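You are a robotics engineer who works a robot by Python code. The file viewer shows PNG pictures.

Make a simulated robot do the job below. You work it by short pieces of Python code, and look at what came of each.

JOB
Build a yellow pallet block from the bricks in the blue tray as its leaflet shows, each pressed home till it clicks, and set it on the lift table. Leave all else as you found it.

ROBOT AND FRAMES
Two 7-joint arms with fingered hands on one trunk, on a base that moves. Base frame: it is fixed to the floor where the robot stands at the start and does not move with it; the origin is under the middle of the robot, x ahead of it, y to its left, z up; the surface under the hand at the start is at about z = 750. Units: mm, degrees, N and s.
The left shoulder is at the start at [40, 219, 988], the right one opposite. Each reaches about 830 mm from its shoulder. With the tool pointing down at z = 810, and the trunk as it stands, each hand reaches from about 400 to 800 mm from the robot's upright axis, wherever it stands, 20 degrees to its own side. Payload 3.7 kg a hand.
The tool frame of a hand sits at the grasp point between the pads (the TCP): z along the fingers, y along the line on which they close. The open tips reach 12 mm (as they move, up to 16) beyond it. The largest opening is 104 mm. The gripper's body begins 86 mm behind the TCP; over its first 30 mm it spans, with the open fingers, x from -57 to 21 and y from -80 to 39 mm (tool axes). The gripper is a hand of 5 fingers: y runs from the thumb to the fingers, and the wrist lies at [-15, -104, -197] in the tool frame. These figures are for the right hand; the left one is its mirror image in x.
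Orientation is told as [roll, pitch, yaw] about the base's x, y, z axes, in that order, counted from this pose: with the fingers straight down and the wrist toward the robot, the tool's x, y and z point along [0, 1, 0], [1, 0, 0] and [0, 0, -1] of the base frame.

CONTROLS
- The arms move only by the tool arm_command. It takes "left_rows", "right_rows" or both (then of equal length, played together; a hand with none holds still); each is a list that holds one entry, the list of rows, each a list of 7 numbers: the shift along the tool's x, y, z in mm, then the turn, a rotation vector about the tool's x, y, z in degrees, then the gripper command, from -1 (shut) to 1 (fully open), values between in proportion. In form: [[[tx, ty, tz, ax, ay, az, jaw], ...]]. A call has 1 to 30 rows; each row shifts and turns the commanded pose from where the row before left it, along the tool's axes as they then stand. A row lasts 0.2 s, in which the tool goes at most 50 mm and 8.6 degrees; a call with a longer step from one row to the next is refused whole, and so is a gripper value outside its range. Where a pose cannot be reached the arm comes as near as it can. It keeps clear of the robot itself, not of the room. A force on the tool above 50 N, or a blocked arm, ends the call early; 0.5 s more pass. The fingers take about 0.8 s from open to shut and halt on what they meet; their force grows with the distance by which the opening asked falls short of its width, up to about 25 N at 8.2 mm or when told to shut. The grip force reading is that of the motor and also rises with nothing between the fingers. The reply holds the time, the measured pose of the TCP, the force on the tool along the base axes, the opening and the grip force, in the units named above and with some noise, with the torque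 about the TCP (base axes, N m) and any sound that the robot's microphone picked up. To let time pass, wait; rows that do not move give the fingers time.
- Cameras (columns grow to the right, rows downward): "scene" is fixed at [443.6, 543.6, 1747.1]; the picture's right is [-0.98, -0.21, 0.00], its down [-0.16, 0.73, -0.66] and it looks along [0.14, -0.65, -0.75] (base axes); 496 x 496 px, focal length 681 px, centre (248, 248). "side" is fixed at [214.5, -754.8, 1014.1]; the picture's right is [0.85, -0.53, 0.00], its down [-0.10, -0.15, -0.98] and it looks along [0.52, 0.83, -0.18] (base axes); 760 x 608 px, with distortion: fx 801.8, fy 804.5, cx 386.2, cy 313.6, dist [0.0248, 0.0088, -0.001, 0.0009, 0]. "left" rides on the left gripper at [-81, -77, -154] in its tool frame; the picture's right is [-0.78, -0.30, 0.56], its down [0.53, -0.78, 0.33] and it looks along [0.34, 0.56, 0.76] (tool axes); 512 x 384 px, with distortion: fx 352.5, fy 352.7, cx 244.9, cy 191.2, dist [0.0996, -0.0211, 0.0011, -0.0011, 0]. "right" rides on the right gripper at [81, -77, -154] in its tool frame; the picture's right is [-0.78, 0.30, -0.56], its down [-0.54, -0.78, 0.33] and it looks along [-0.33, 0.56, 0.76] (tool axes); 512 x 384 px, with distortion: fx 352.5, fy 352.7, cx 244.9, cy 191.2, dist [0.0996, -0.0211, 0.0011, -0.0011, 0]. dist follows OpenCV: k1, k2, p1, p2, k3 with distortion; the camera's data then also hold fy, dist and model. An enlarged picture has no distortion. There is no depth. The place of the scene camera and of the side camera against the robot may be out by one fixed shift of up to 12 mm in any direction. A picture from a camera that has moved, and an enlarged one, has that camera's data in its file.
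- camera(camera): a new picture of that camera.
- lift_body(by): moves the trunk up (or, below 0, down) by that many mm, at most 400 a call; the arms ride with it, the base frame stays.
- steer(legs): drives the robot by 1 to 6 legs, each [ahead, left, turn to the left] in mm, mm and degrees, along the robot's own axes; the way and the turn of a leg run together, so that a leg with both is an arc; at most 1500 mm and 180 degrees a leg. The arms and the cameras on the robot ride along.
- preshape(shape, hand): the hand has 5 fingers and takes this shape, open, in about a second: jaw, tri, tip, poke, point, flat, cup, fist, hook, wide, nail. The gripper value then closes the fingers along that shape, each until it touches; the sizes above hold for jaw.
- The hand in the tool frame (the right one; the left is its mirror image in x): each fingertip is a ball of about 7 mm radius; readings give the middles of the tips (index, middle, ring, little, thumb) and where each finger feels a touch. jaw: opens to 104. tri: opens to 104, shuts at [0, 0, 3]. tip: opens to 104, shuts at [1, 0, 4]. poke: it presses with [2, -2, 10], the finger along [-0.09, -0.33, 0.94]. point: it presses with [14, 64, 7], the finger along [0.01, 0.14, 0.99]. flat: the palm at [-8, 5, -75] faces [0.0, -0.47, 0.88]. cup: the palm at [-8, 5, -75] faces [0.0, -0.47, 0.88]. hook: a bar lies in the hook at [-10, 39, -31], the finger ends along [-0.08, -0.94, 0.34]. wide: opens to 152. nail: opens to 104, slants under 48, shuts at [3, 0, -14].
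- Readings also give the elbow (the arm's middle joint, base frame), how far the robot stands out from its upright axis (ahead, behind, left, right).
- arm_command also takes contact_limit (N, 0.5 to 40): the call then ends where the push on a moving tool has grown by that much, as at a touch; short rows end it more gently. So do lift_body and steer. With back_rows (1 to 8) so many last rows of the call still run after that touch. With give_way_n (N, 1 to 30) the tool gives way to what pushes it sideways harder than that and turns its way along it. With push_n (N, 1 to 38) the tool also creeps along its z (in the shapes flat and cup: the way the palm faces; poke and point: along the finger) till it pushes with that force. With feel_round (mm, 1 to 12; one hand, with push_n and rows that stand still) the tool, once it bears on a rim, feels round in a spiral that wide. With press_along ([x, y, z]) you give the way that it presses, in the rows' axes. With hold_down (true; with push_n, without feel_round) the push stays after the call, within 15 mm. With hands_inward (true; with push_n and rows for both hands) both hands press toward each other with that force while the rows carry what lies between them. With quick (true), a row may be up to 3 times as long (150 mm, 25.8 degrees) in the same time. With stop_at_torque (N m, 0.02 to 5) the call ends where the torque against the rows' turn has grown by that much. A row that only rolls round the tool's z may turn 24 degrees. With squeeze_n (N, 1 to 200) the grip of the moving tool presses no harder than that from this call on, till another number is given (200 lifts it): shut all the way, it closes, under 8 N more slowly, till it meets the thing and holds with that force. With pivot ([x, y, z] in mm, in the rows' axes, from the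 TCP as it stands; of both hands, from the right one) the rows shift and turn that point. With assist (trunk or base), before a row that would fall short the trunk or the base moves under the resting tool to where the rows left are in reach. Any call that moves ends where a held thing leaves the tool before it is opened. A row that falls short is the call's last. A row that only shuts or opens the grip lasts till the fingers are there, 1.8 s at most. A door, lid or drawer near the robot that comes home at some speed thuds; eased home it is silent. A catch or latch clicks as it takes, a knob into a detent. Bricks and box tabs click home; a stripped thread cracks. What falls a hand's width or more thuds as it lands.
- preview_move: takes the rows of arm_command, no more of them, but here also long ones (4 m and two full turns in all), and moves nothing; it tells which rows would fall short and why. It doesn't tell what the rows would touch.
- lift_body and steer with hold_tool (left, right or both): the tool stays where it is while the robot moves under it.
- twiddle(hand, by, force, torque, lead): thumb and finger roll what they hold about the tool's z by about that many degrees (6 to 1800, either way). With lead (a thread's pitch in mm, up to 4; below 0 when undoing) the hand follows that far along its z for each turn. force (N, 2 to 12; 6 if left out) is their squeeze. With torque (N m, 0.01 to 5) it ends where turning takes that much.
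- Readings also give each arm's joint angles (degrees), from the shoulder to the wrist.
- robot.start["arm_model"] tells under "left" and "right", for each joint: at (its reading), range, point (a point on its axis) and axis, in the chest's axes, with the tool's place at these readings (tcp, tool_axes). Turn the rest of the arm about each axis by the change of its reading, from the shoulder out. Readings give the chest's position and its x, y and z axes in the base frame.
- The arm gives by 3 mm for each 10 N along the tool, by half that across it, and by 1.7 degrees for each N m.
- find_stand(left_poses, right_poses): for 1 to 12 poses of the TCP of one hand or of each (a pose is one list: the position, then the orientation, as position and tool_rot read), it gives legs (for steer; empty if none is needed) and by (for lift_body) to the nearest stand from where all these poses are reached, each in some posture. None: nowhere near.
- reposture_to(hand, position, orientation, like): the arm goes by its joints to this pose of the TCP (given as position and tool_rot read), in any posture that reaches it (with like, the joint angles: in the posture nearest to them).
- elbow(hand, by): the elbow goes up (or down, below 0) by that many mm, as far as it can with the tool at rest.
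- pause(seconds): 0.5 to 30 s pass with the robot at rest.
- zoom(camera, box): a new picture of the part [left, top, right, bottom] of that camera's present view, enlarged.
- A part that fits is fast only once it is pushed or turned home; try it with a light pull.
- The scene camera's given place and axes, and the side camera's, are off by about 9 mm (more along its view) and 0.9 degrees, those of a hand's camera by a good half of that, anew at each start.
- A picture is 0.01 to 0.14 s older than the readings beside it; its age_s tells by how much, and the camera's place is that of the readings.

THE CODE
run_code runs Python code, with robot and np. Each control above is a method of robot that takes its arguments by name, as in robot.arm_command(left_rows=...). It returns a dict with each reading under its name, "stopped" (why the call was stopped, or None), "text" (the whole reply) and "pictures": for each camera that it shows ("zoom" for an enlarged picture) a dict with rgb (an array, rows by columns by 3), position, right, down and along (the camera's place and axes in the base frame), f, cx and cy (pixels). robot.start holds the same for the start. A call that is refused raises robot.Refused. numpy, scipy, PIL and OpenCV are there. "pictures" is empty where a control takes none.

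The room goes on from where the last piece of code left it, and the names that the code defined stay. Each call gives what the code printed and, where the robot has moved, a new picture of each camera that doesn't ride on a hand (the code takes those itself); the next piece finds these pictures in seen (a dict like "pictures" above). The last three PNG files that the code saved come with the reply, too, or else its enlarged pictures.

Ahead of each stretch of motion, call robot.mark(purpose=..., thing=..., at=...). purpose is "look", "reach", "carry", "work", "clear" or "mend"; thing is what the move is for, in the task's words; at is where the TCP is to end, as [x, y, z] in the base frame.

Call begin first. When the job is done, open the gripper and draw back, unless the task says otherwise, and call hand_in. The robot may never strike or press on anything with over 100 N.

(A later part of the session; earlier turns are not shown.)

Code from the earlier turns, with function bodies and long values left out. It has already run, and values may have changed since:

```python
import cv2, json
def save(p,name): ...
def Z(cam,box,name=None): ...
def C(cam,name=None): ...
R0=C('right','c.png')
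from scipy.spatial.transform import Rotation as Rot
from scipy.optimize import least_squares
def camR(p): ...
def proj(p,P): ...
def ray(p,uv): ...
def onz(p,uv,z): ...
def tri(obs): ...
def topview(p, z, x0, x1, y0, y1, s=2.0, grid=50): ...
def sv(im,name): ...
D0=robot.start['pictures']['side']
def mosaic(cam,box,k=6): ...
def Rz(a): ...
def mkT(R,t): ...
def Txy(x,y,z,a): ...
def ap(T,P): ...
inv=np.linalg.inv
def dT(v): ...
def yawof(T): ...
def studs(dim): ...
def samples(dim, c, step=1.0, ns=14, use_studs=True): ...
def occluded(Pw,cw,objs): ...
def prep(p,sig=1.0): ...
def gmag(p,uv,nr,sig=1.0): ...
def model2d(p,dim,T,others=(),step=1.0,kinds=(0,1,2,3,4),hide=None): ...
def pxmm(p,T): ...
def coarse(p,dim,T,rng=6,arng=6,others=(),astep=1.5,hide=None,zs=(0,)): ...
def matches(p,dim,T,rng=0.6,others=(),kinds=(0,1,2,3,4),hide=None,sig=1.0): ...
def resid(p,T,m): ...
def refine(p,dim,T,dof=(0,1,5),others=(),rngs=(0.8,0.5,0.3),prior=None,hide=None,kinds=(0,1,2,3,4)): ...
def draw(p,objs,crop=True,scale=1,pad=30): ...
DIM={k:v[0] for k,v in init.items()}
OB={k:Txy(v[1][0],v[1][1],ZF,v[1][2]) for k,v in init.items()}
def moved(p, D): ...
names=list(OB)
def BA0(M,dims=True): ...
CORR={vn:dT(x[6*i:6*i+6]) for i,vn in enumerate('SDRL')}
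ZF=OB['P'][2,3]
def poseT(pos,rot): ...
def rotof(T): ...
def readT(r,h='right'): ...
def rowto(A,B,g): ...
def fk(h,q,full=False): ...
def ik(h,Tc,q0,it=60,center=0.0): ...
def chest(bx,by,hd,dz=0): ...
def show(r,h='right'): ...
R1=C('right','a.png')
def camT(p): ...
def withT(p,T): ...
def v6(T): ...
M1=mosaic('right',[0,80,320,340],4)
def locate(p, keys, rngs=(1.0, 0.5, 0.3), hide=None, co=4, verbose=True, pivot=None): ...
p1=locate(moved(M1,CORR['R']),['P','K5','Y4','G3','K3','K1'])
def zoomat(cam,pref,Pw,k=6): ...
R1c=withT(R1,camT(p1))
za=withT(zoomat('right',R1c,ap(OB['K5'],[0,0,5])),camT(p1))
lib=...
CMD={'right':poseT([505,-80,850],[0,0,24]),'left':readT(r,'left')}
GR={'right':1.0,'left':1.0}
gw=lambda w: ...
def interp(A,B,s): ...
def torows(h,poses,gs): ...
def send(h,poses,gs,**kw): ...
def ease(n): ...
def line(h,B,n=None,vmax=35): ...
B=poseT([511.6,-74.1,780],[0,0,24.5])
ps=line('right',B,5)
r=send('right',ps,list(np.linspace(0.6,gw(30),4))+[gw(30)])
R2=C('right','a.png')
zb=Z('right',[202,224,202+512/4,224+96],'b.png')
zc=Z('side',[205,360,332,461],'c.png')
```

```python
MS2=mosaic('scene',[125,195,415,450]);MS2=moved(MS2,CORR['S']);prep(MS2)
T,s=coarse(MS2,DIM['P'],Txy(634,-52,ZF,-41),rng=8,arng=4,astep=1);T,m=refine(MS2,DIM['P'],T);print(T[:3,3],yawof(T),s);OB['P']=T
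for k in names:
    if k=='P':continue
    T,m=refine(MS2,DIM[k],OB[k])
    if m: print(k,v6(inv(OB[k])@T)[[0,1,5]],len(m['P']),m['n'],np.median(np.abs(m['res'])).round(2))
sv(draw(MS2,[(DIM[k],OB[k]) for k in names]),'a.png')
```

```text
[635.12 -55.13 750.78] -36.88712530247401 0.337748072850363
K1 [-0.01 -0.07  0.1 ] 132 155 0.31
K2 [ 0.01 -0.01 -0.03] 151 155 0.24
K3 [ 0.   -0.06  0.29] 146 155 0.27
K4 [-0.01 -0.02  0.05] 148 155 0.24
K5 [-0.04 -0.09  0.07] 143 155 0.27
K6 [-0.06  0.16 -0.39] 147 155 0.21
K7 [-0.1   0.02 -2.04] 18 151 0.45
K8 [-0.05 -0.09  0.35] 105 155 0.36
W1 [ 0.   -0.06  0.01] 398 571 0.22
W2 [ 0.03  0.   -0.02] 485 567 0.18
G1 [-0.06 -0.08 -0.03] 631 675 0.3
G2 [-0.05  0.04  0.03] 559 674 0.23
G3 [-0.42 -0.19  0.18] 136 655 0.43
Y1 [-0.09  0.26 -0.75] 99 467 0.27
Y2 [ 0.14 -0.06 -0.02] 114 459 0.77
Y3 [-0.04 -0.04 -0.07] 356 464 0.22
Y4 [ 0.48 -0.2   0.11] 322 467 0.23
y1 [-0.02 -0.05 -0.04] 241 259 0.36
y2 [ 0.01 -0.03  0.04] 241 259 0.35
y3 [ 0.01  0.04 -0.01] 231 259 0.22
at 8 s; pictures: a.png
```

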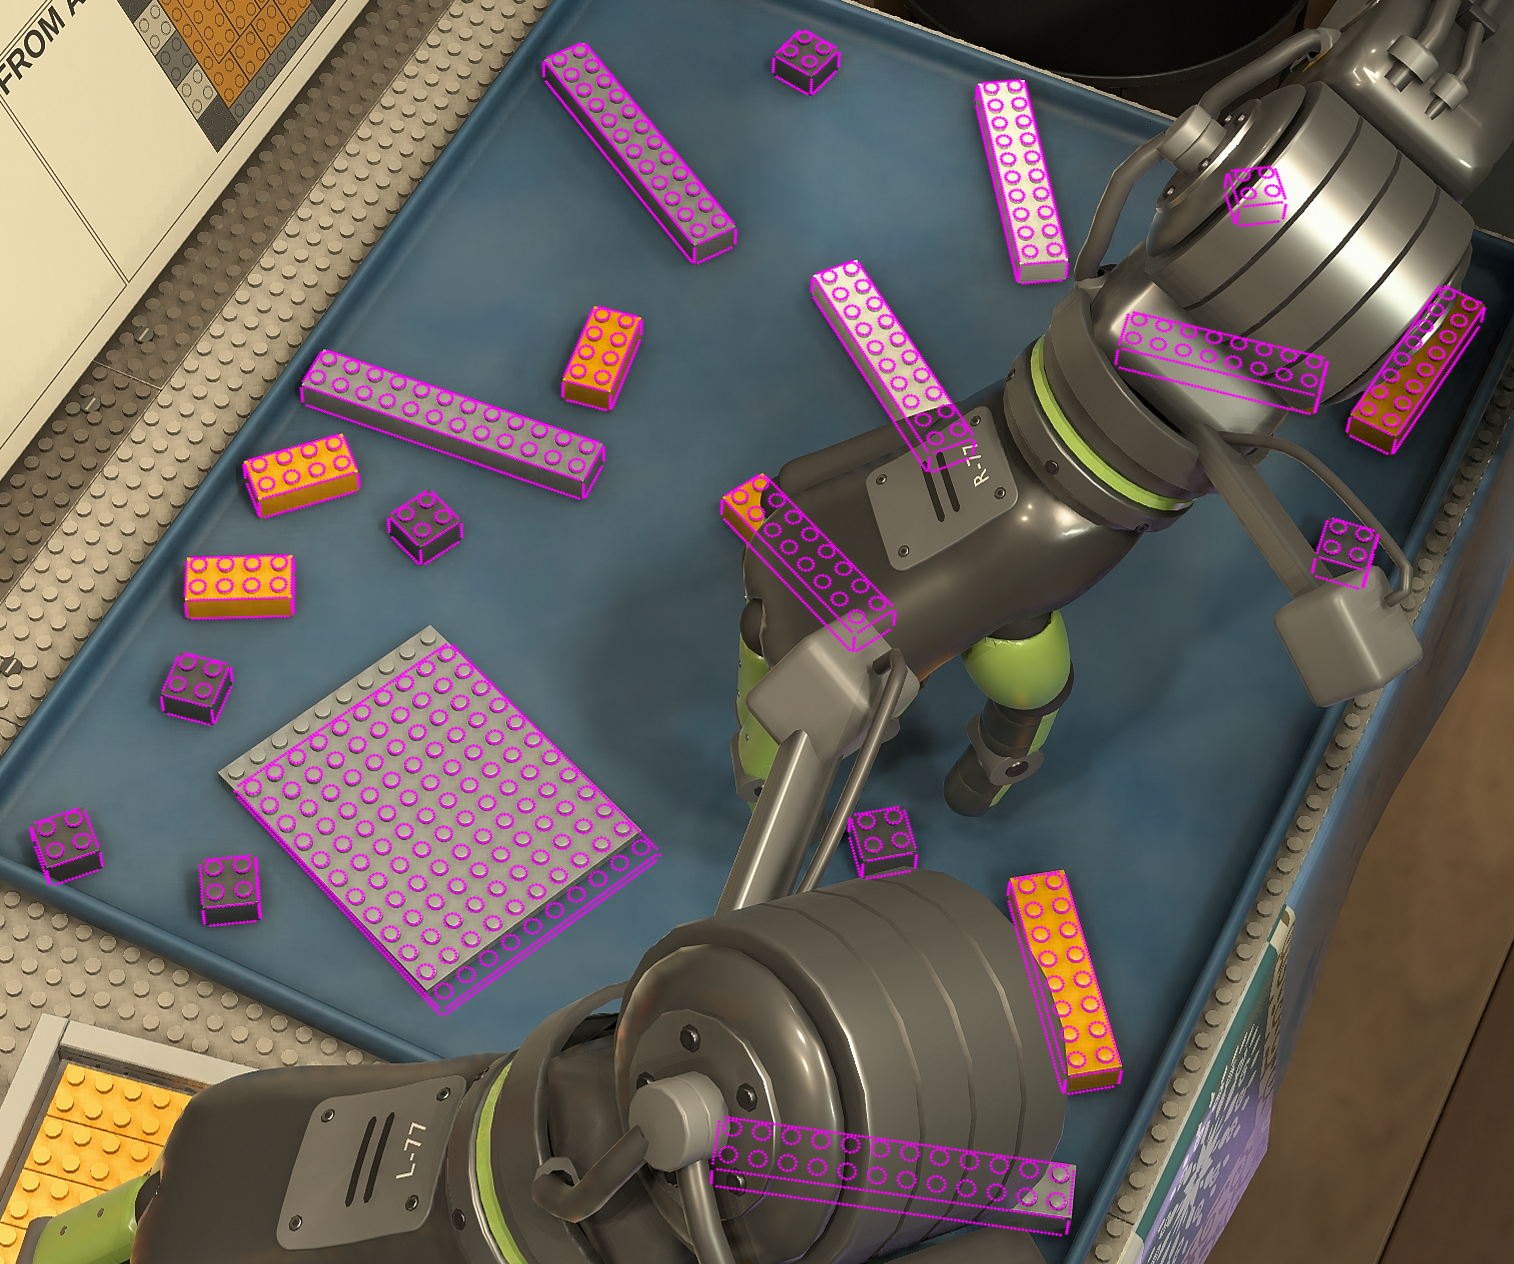

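```python
OB['P'],m=refine(MS2,DIM['P'],OB['P']@Txy(8,0,0,0));print(OB['P'][:3,3],yawof(OB['P']))
OB['G3']=refine(p1,DIM['G3'],OB['G3'])[0]
M2=mosaic('right',[0,60,360,350],4);prep(M2)
p2=locate(withT(M2,camT(M2)@inv(camT(M1))@camT(p1)),['P','K5','Y4','G3','K3','K1'],co=2)
print(v6(inv(camT(M2))@camT(p2)))
def fitcircle(p,C3,rad,a0,a1,rng=1.5):
    # silhouette points of a ball, searched along radii between picture angles a0..a1
    out=[];d=C3-p['position'];D=np.linalg.norm(d);d=d/D
    ex=p['right']-d*(d@p['right']);ex/=np.linalg.norm(ex);ey=np.cross(d,ex)
    for a in np.radians(np.arange(a0,a1,4)):
        e=np.cos(a)*ex+np.sin(a)*ey;o=np.arange(-rng,rng,0.03)
        U=proj(p,C3+(rad+o)[:,None]*e);n=U[-1]-U[0];n/=np.linalg.norm(n)
        g=gmag(p,U,np.broadcast_to(n,U.shape),1.5);out.append(U[g.argmax()])
    return np.array(out)
Tt=camT(p2)@inv(inv(readT(r))@camT(R2)@inv(camT(M2))@camT(p2))
ft=ap(readT(r),r['right_fingertips']);print(ft[[0,4]])
R2c=withT(R2,camT(p2))
zi=withT(zoomat('right',R2c,ft[0]),camT(p2));zt=withT(zoomat('right',R2c,ft[4]),camT(p2));zs=moved(zc,CORR['D'])
def ring(p,C3,rad):
    d=C3-p['position'];d=d/np.linalg.norm(d);ex=p['right']-d*(d@p['right']);ex/=np.linalg.norm(ex);ey=np.cross(d,ex)
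    a=np.linspace(0,2*np.pi,60);return proj(p,C3+rad*(np.cos(a)[:,None]*ex+np.sin(a)[:,None]*ey))
def dots(p,UV,scale=1,gam=0.6):
    im=(255*(p['rgb']/255.)**gam).astype(np.uint8);im=cv2.resize(im,None,fx=scale,fy=scale,interpolation=cv2.INTER_CUBIC)
    for u in (UV+0.5)*scale-0.5: cv2.circle(im,(int(u[0]*16),int(u[1]*16)),20,(255,0,255),-1,cv2.LINE_AA,4)
    return im
sv(dots(zi,ring(zi,ft[0],7),2),'a.png');sv(dots(zt,ring(zt,ft[4],8.2),2),'b.png');sv(dots(zs,np.r_[ring(zs,ft[0],7),ring(zs,ft[4],8.2),model2d(zs,DIM['K5'],OB['K5'])[1]],2),'c.png')
```

```text
[641.63 -60.27 750.78] -36.14078498587984
  coarse P [-2.32  0.21  0.  ] 0.29
  coarse K5 [-1.95  0.43  0.  ] 0.57
  coarse Y4 [-1.42  0.27  0.  ] 0.61
  coarse G3 [-1.6  -0.11  0.  ] 0.56
  coarse K3 [-2.15  0.09  0.  ] 0.65
  coarse K1 [-2.33 -0.17  0.  ] 0.73
{'P': (1039, 2067, 0.41), 'K5': (149, 155, 0.72), 'Y4': (447, 447, 0.35), 'G3': (576, 616, 0.57), 'K3': (136, 146, 0.3), 'K1': (134, 143, 0.33)}
[-4.85 -1.95  1.28 -0.07  0.08 -0.23]
[[531.22 -64.65 776.52]
 [487.12 -83.86 777.19]]
at 8 s; pictures: a.png, b.png, c.png
```

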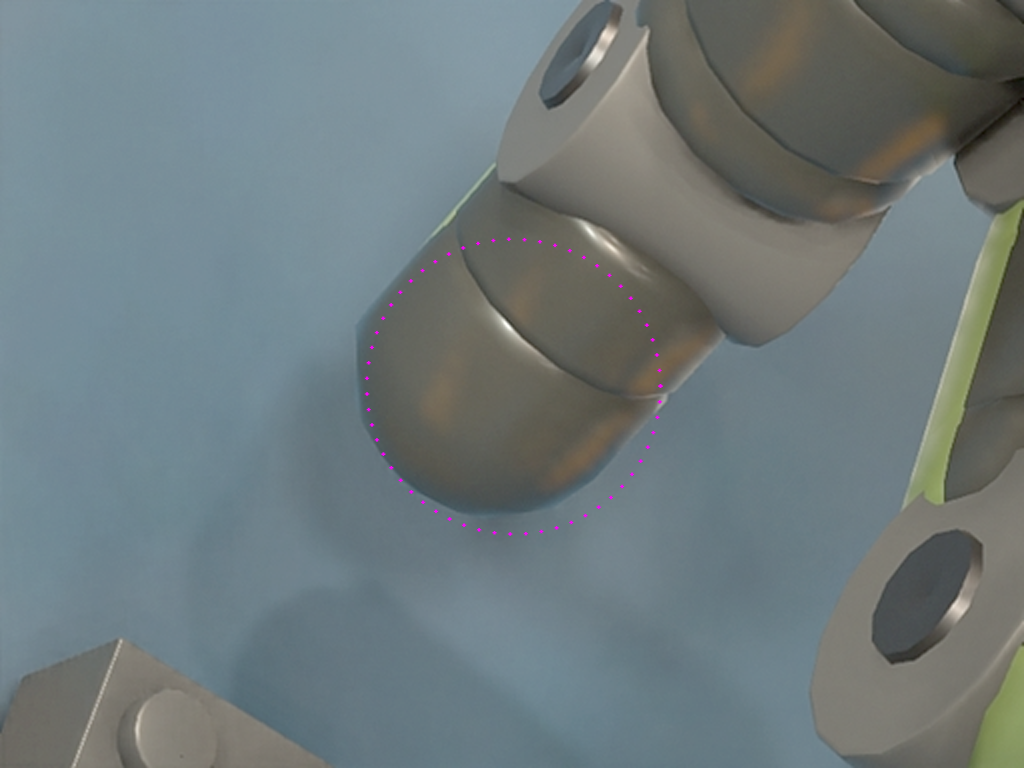

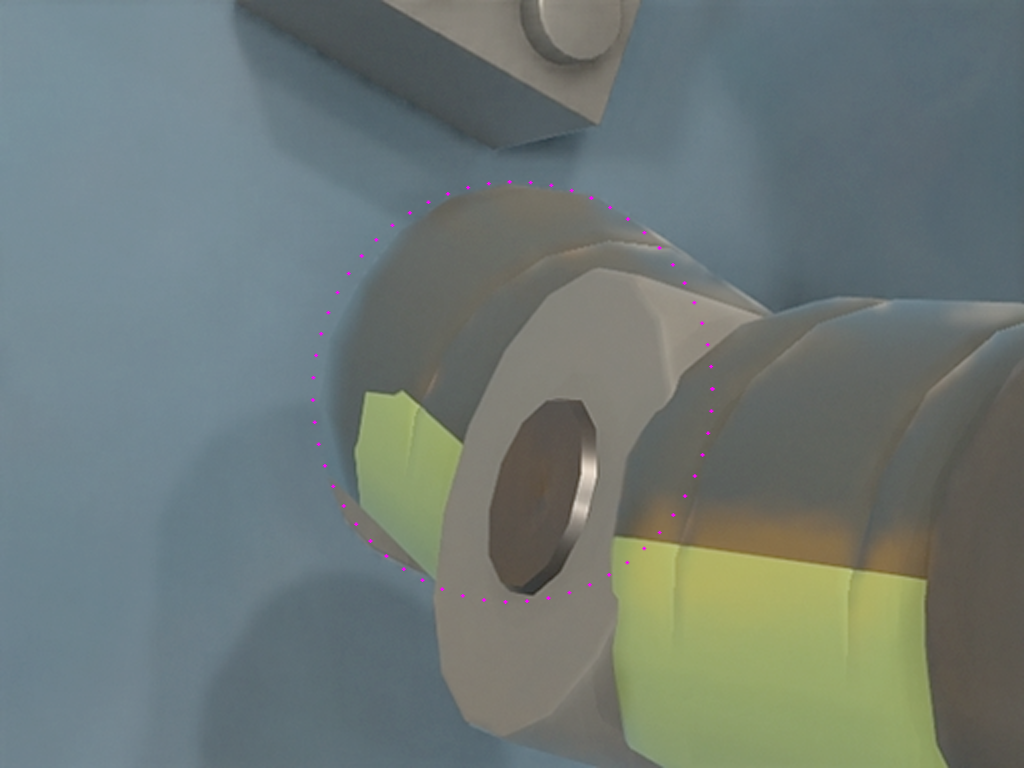

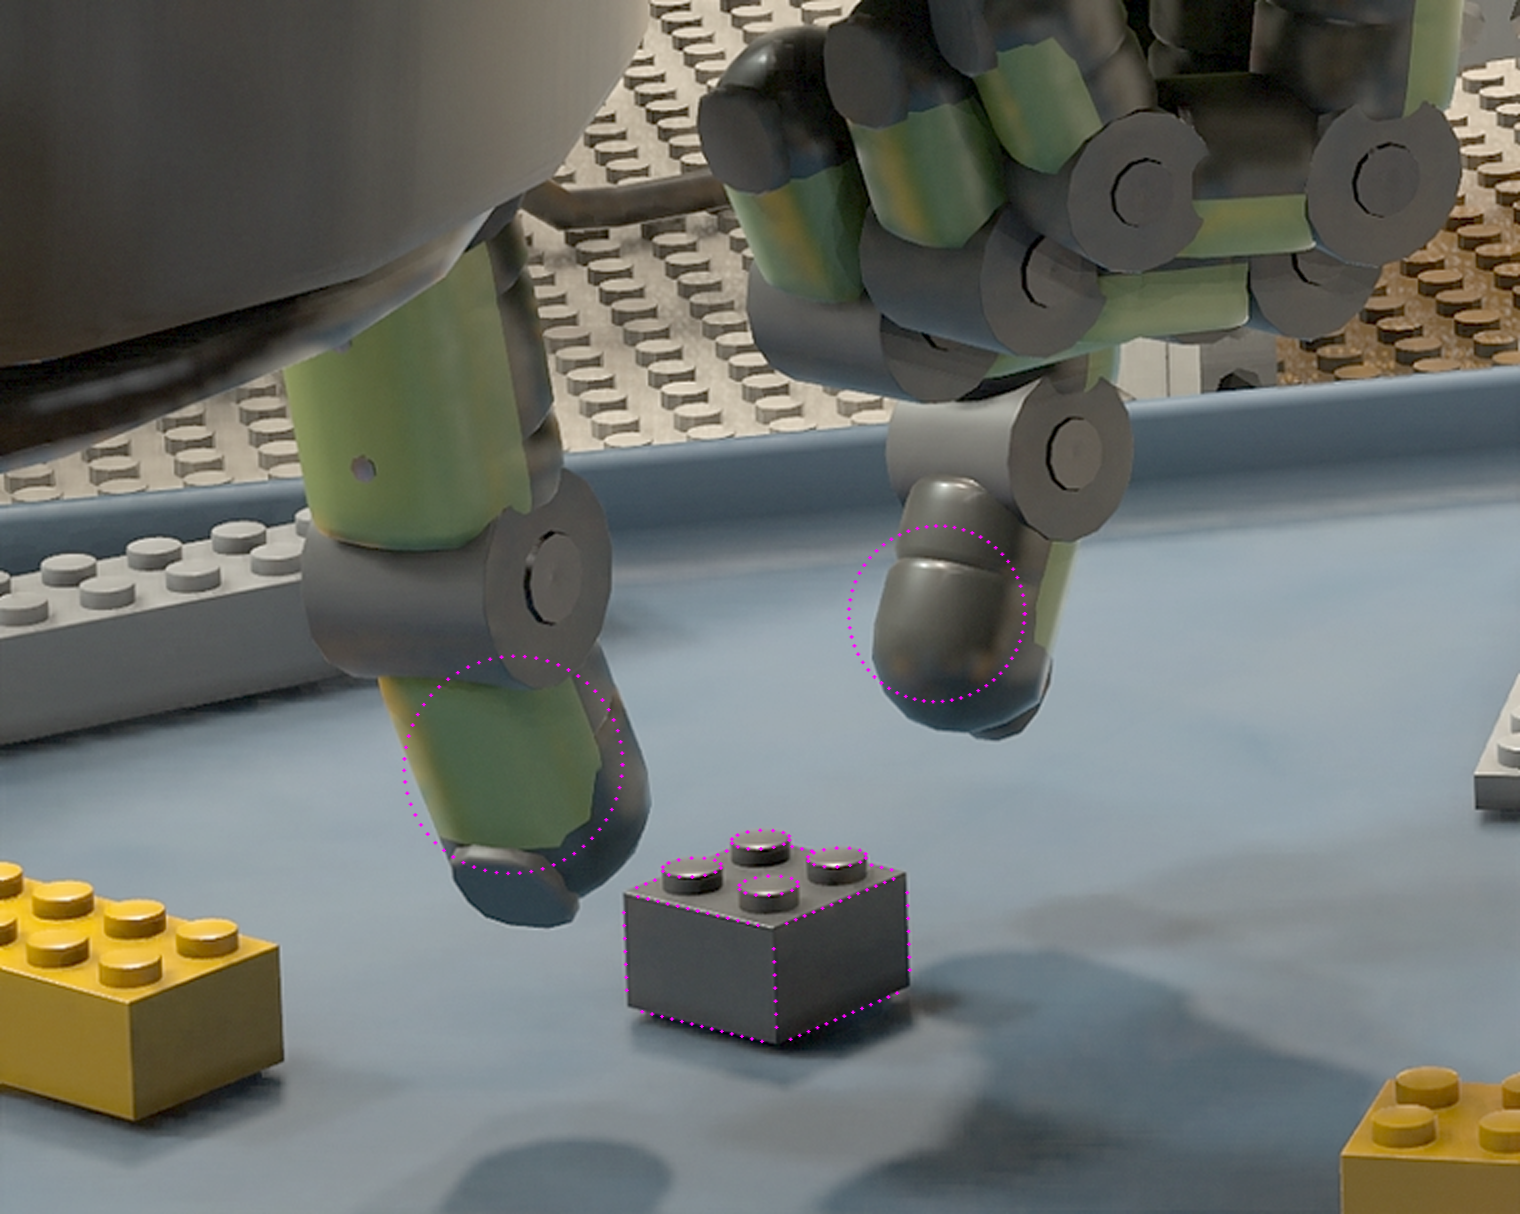

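```python
Ci,e1=tri([(zi,(248.5,182.5)),(zs,(480.5,321.5))]);Ct,e2=tri([(zt,(263,197)),(zs,(272,396))]);print(Ci,e1,Ct,e2)
obs={'i':[(zi,7,20,150),(zs,7,95,190)],'t':[(zt,8.2,175,290),(zs,8.2,-10,55)]}
res={}
for nm,C0 in(('i',Ci),('t',Ct)):
    for rg in(1.0,0.5):
        U=[fitcircle(p,C0,rad,a0,a1,rg) for p,rad,a0,a1 in obs[nm]]
        def f(x): return np.concatenate([np.linalg.norm(np.cross(x[:3]-p['position'],ray(p,u)),axis=1)-x[3] for (p,_,_,_),u in zip(obs[nm],U)])
        s=least_squares(f,np.r_[C0,obs[nm][0][1]],loss='soft_l1',f_scale=0.1);C0=s.x[:3]
    print(nm,s.x,np.abs(f(s.x)).mean());res[nm]=s.x
print('in reading tool frame',ap(inv(readT(r)),res['i'][:3]),ap(inv(readT(r)),res['t'][:3]), r['right_fingertips'][0],r['right_fingertips'][4])
sv(dots(zi,ring(zi,res['i'][:3],res['i'][3]),2),'a.png');sv(dots(zt,ring(zt,res['t'][:3],res['t'][3]),2),'b.png');sv(dots(zs,np.r_[ring(zs,res['i'][:3],res['i'][3]),ring(zs,res['t'][:3],res['t'][3])],2),'c.png')
```

```text
[533.59 -64.11 773.46] [np.float64(0.029046195542349468), np.float64(0.029046195542219995)] [488.82 -85.37 774.95] [np.float64(0.16058912591613334), np.float64(0.16058912591615968)]
i [533.53 -64.13 773.44   7.08] 0.051456668751576756
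t [488.93 -85.02 774.61   8.02] 0.06260169029532232
in reading tool frame [-1.19 25.23  6.87] [ -1.71 -24.02   5.88] [-0.7, 22.9, 3.8] [0.1, -25.2, 3.3]
at 8 s; pictures: a.png, b.png, c.png
```

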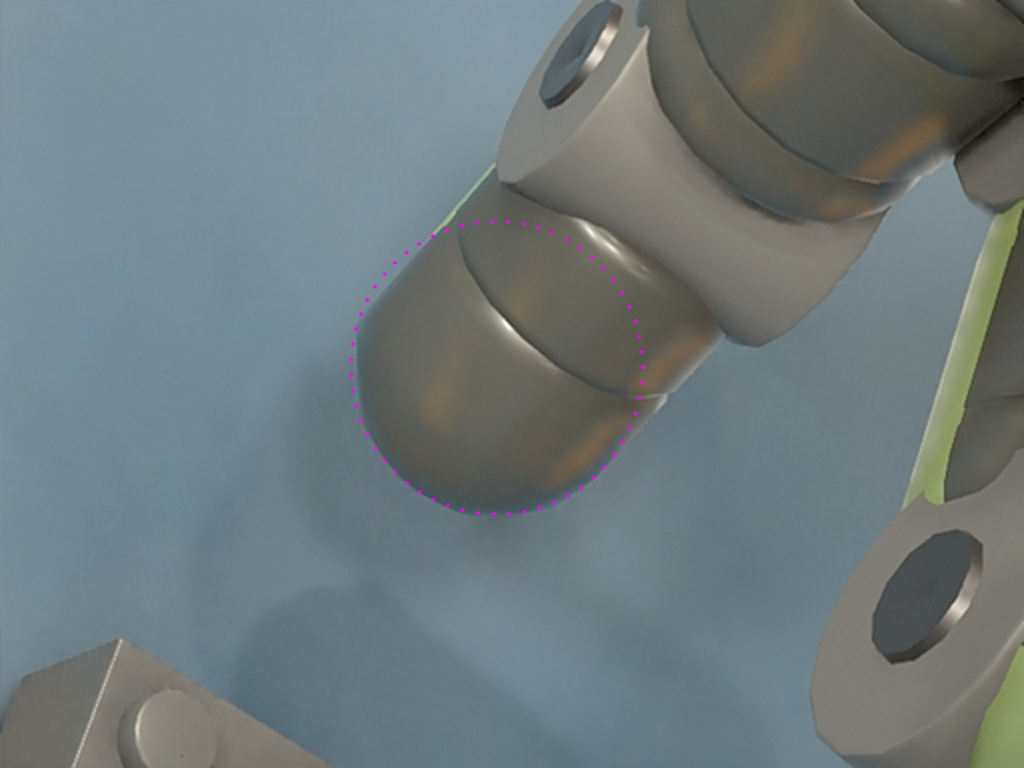

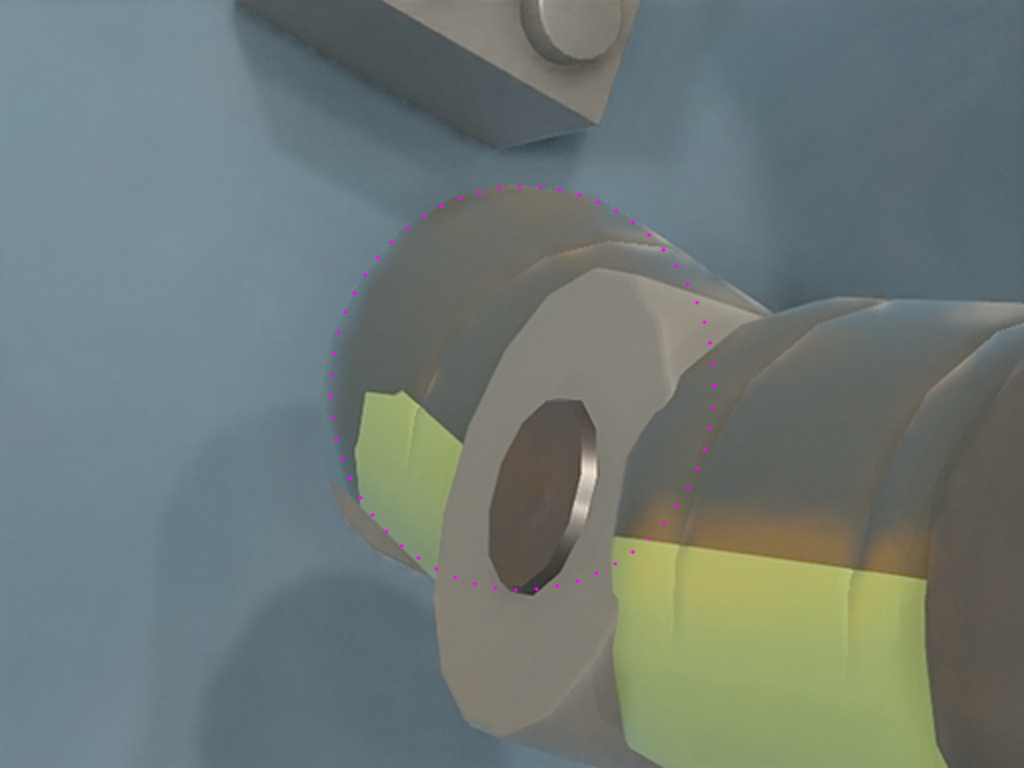

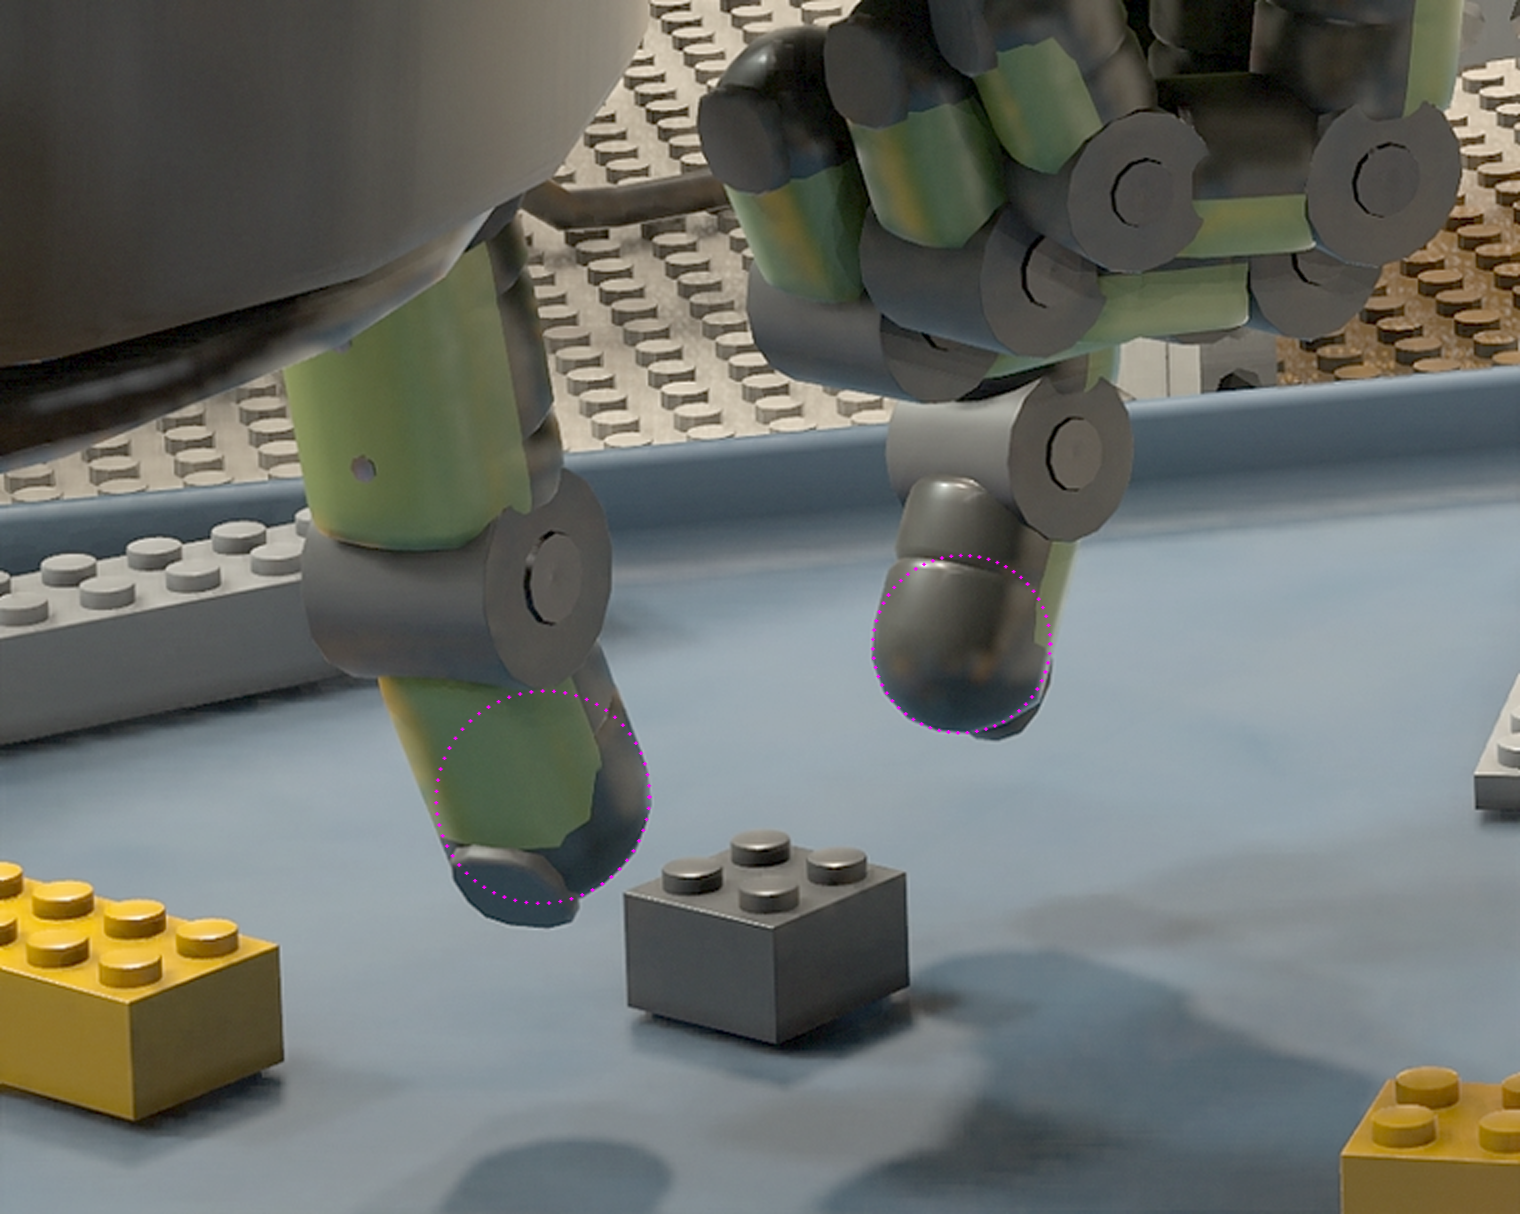

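```python
Tm=poseT([511.66,-74.38,777.4],[0,0.1,24.6]);X=inv(Tm)@camT(p2);print(v6(X))
OFF=np.array([0,0.3,2.6])
VIEWS=[(poseT([505,-80,850],[0,0,24]),camT(p1)),(CMD['right'].copy(),camT(p2))]
print(v6(inv(VIEWS[0][0])@VIEWS[0][1]@inv(X)))
B=poseT([511.6,-73.9,765.6],[0,0,24.3])
ps=line('right',B,3)
r=send('right',ps+[B,B],[gw(28),gw(26),gw(24),gw(24),-1]);print(r['text'][r['text'].find('right_position'):])
def Rview(): 
    p=C('right');return withT(p,mkT(np.eye(3),-OFF)@CMD['right']@X)
R3=Rview();za=withT(zoomat('right',R3,ap(OB['K5'],[0,0,6])),camT(R3));save(za,'a.png')
zs=moved(zoomat('side',moved(D0,CORR['D']),ap(OB['K5'],[0,0,10])),CORR['D']);save(zs,'b.png')
```

```text
[  86.57  -76.95 -154.84  -38.79   38.19  143.61]
[-1.33  1.11  4.06 -0.16  0.14 -0.14]
t 10.6 pos [510.4, -73.6, 767.6] rot [-0.1, 0.1, 24.4] F [-0.1, -1.8, 4.7] Tq [-0.01, -0.08, -0.1] w 1.1 gf 17.7 stopped: None
    {'left_mean force': [-0.17, -0.18, -0.24], 'right_mean force': [0.64, -1.42, 2.61], "right joints allow a turn about the tool's z of": [120.0, -210.0]}
right_position: [510.4, -73.6, 767.6]
right_tool_rot: [-0.1, 0.1, 24.4]
right_contact_force: [-0.1, -1.8, 4.7]
right_mean force: [0.64, -1.42, 2.61]
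right_ft_torque: [-0.01, -0.08, -0.1]
right_gripper_width: 1.1
right_gripper_force: 17.7
right_shape: tip
right_fingertips: [[1.2, 10.3, 4.4], [-9.1, -4.1, -47.0], [-24.8, -6.5, -55.0], [-37.3, -8.8, -61.1], [0.3, -11.5, 4.0]]
right_joint angles: [79.5, 51.1, -83.4, 124.4, 54.7, -68.6, 53.3]
right_elbow: [316.0, -406.9, 953.4]
right joints allow a turn about the tool's z of: [120.0, -210.0]
trunk travel left (down, up): [-230.0, 242.0]
robot x, y, heading: [64.0, 52.0, 0.0]
stands out: [603.0, 426.0, 421.0, 519.0]
chest position: [64.5, 49.7, 992.0]
chest axes: [[1.0, 0.0, -0.0014], [0.0, 1.0, 0.0006], [0.0014, -0.0006, 1.0]]
at 11 s; pictures: scene, side, a.png, b.png
```

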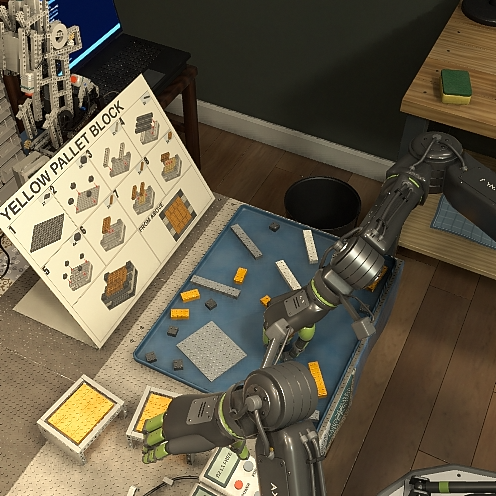

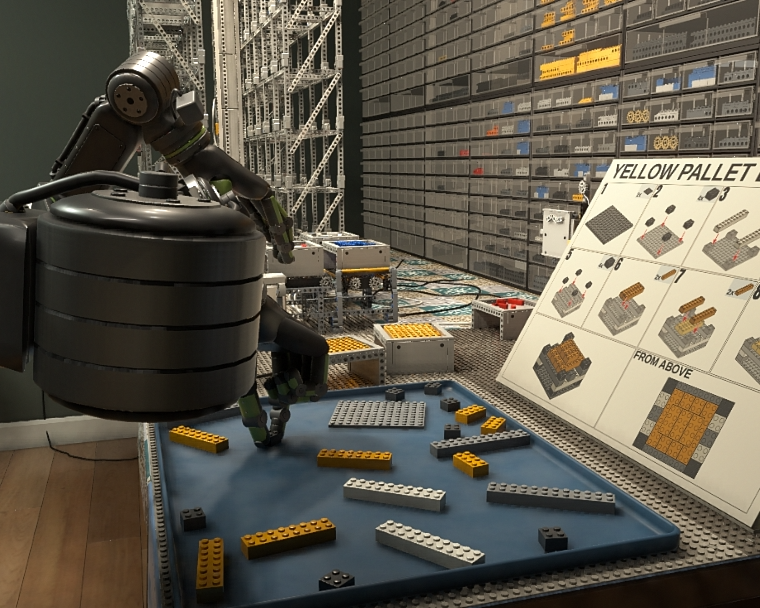

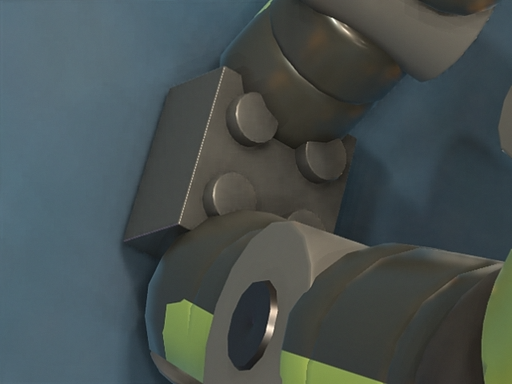

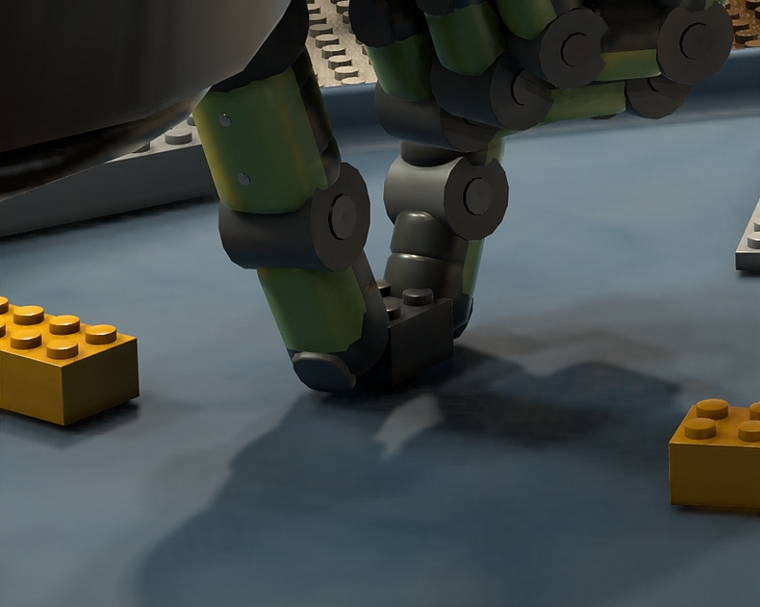

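```python
def caps_hide(p,caps):
    # caps: list of (A,B,radius) in the map frame
    def hide(Pw,c):
        out=np.zeros(len(Pw),bool);d=Pw-c;L=np.linalg.norm(d,axis=1);d=d/L[:,None]
        for A,B,rad in caps:
            for s in np.linspace(0,1,max(1,int(np.linalg.norm(B-A)/2)+1)):
                Q=A+s*(B-A)-c;t=d@Q;dist=np.sqrt(np.maximum(Q@Q-t*t,0))
                out|=(dist<rad)&(t-np.sqrt(np.maximum(rad*rad-dist*dist,0))<L+0.5)
        return out
    return hide
def handcaps(Tt,w,m=0.6):
    h=w/2;P=lambda *v:ap(Tt,np.array(v,float))
    return [(P(0,h+7.1,3.9),P(0,h+13,-14),7.1+m),(P(0,h+13,-14),P(2,h*0.6+27,-38),9.5+m),(P(2,h*0.6+27,-38),P(6,25,-75),11+m),
            (P(0,-h-8,3),P(0,-h-16,-17),8.2+m),(P(0,-h-16,-17),P(0,-h*0.6-30,-48),11+m),(P(0,-h*0.6-30,-48),P(2,-42,-85),17+m),
            (P(-10,-4,-47),P(-10,22,-33),11+m),(P(-26,-6,-55),P(-26,22,-36),11+m),(P(-40,-8,-60),P(-40,18,-42),11+m),(P(-8,-20,-100),P(-8,10,-85),25+m)]
M3=withT(mosaic('right',[0,40,360,350],4),camT(R3));prep(M3)
Tt=camT(M3)@inv(X)
p3=locate(M3,['P','Y4','G3','K3','K1'],co=3,hide=caps_hide(M3,handcaps(Tt,7)))
Tt=camT(p3)@inv(X);print('tool map',Tt[:3,3],rotof(Tt),'cmd-map',CMD['right'][:3,3]-Tt[:3,3])
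za=withT(za,camT(p3));hd=caps_hide(za,handcaps(Tt,7))
T,s=coarse(za,DIM['K5'],OB['K5'],rng=3,arng=6,astep=2,hide=hd)
T,m=refine(za,DIM['K5'],T,dof=range(6),hide=hd,prior=[3,3,1,5,5,5]);print(v6(inv(OB['K5'])@T),len(m['P']),np.median(np.abs(m['res'])))
ft=ap(Tt,r['right_fingertips']);print(ft[[0,4]],ap(inv(T),ft[[0,4]]))
sv(dots(za,np.r_[m['uv'],ring(za,ft[0],7.1),ring(za,ft[4],8)],2),'a.png');sv(dots(zs,np.r_[model2d(zs,DIM['K5'],T)[1],ring(zs,ft[0],7.1),ring(zs,ft[4],8)],2),'b.png')
im=dots(p3,np.concatenate([model2d(p3,DIM['P'],OB['P'],hide=caps_hide(p3,handcaps(Tt,7)))[1]]),1,1);sv(im,'c.png')
```

```text
coarse P [-1.16  0.11  0.  ] 0.47
  coarse Y4 [-0.05  0.63  0.  ] 0.63
  coarse G3 [-0.21  0.19  0.  ] 0.53
  coarse K3 [-1.39 -0.27  0.  ] 0.68
  coarse K1 [-2.7  -0.68  0.  ] 0.75
{'P': (895, 1125, 0.35), 'Y4': (207, 447, 0.81), 'G3': (518, 613, 0.59), 'K3': (138, 146, 0.3), 'K1': (94, 98, 0.48)}
tool map [511.95 -74.56 763.55] [-0.05 -0.04 24.49] cmd-map [-0.35  0.66  2.05]
[-0.39  1.04  1.39  0.43  1.32  3.24] 78 0.29243340762203
[[520.83 -69.2  759.16]
 [501.36 -79.06 759.54]] [[ 10.79  -0.83   7.24]
 [-11.03  -0.56   7.13]]
at 11 s; pictures: a.png, b.png, c.png
```

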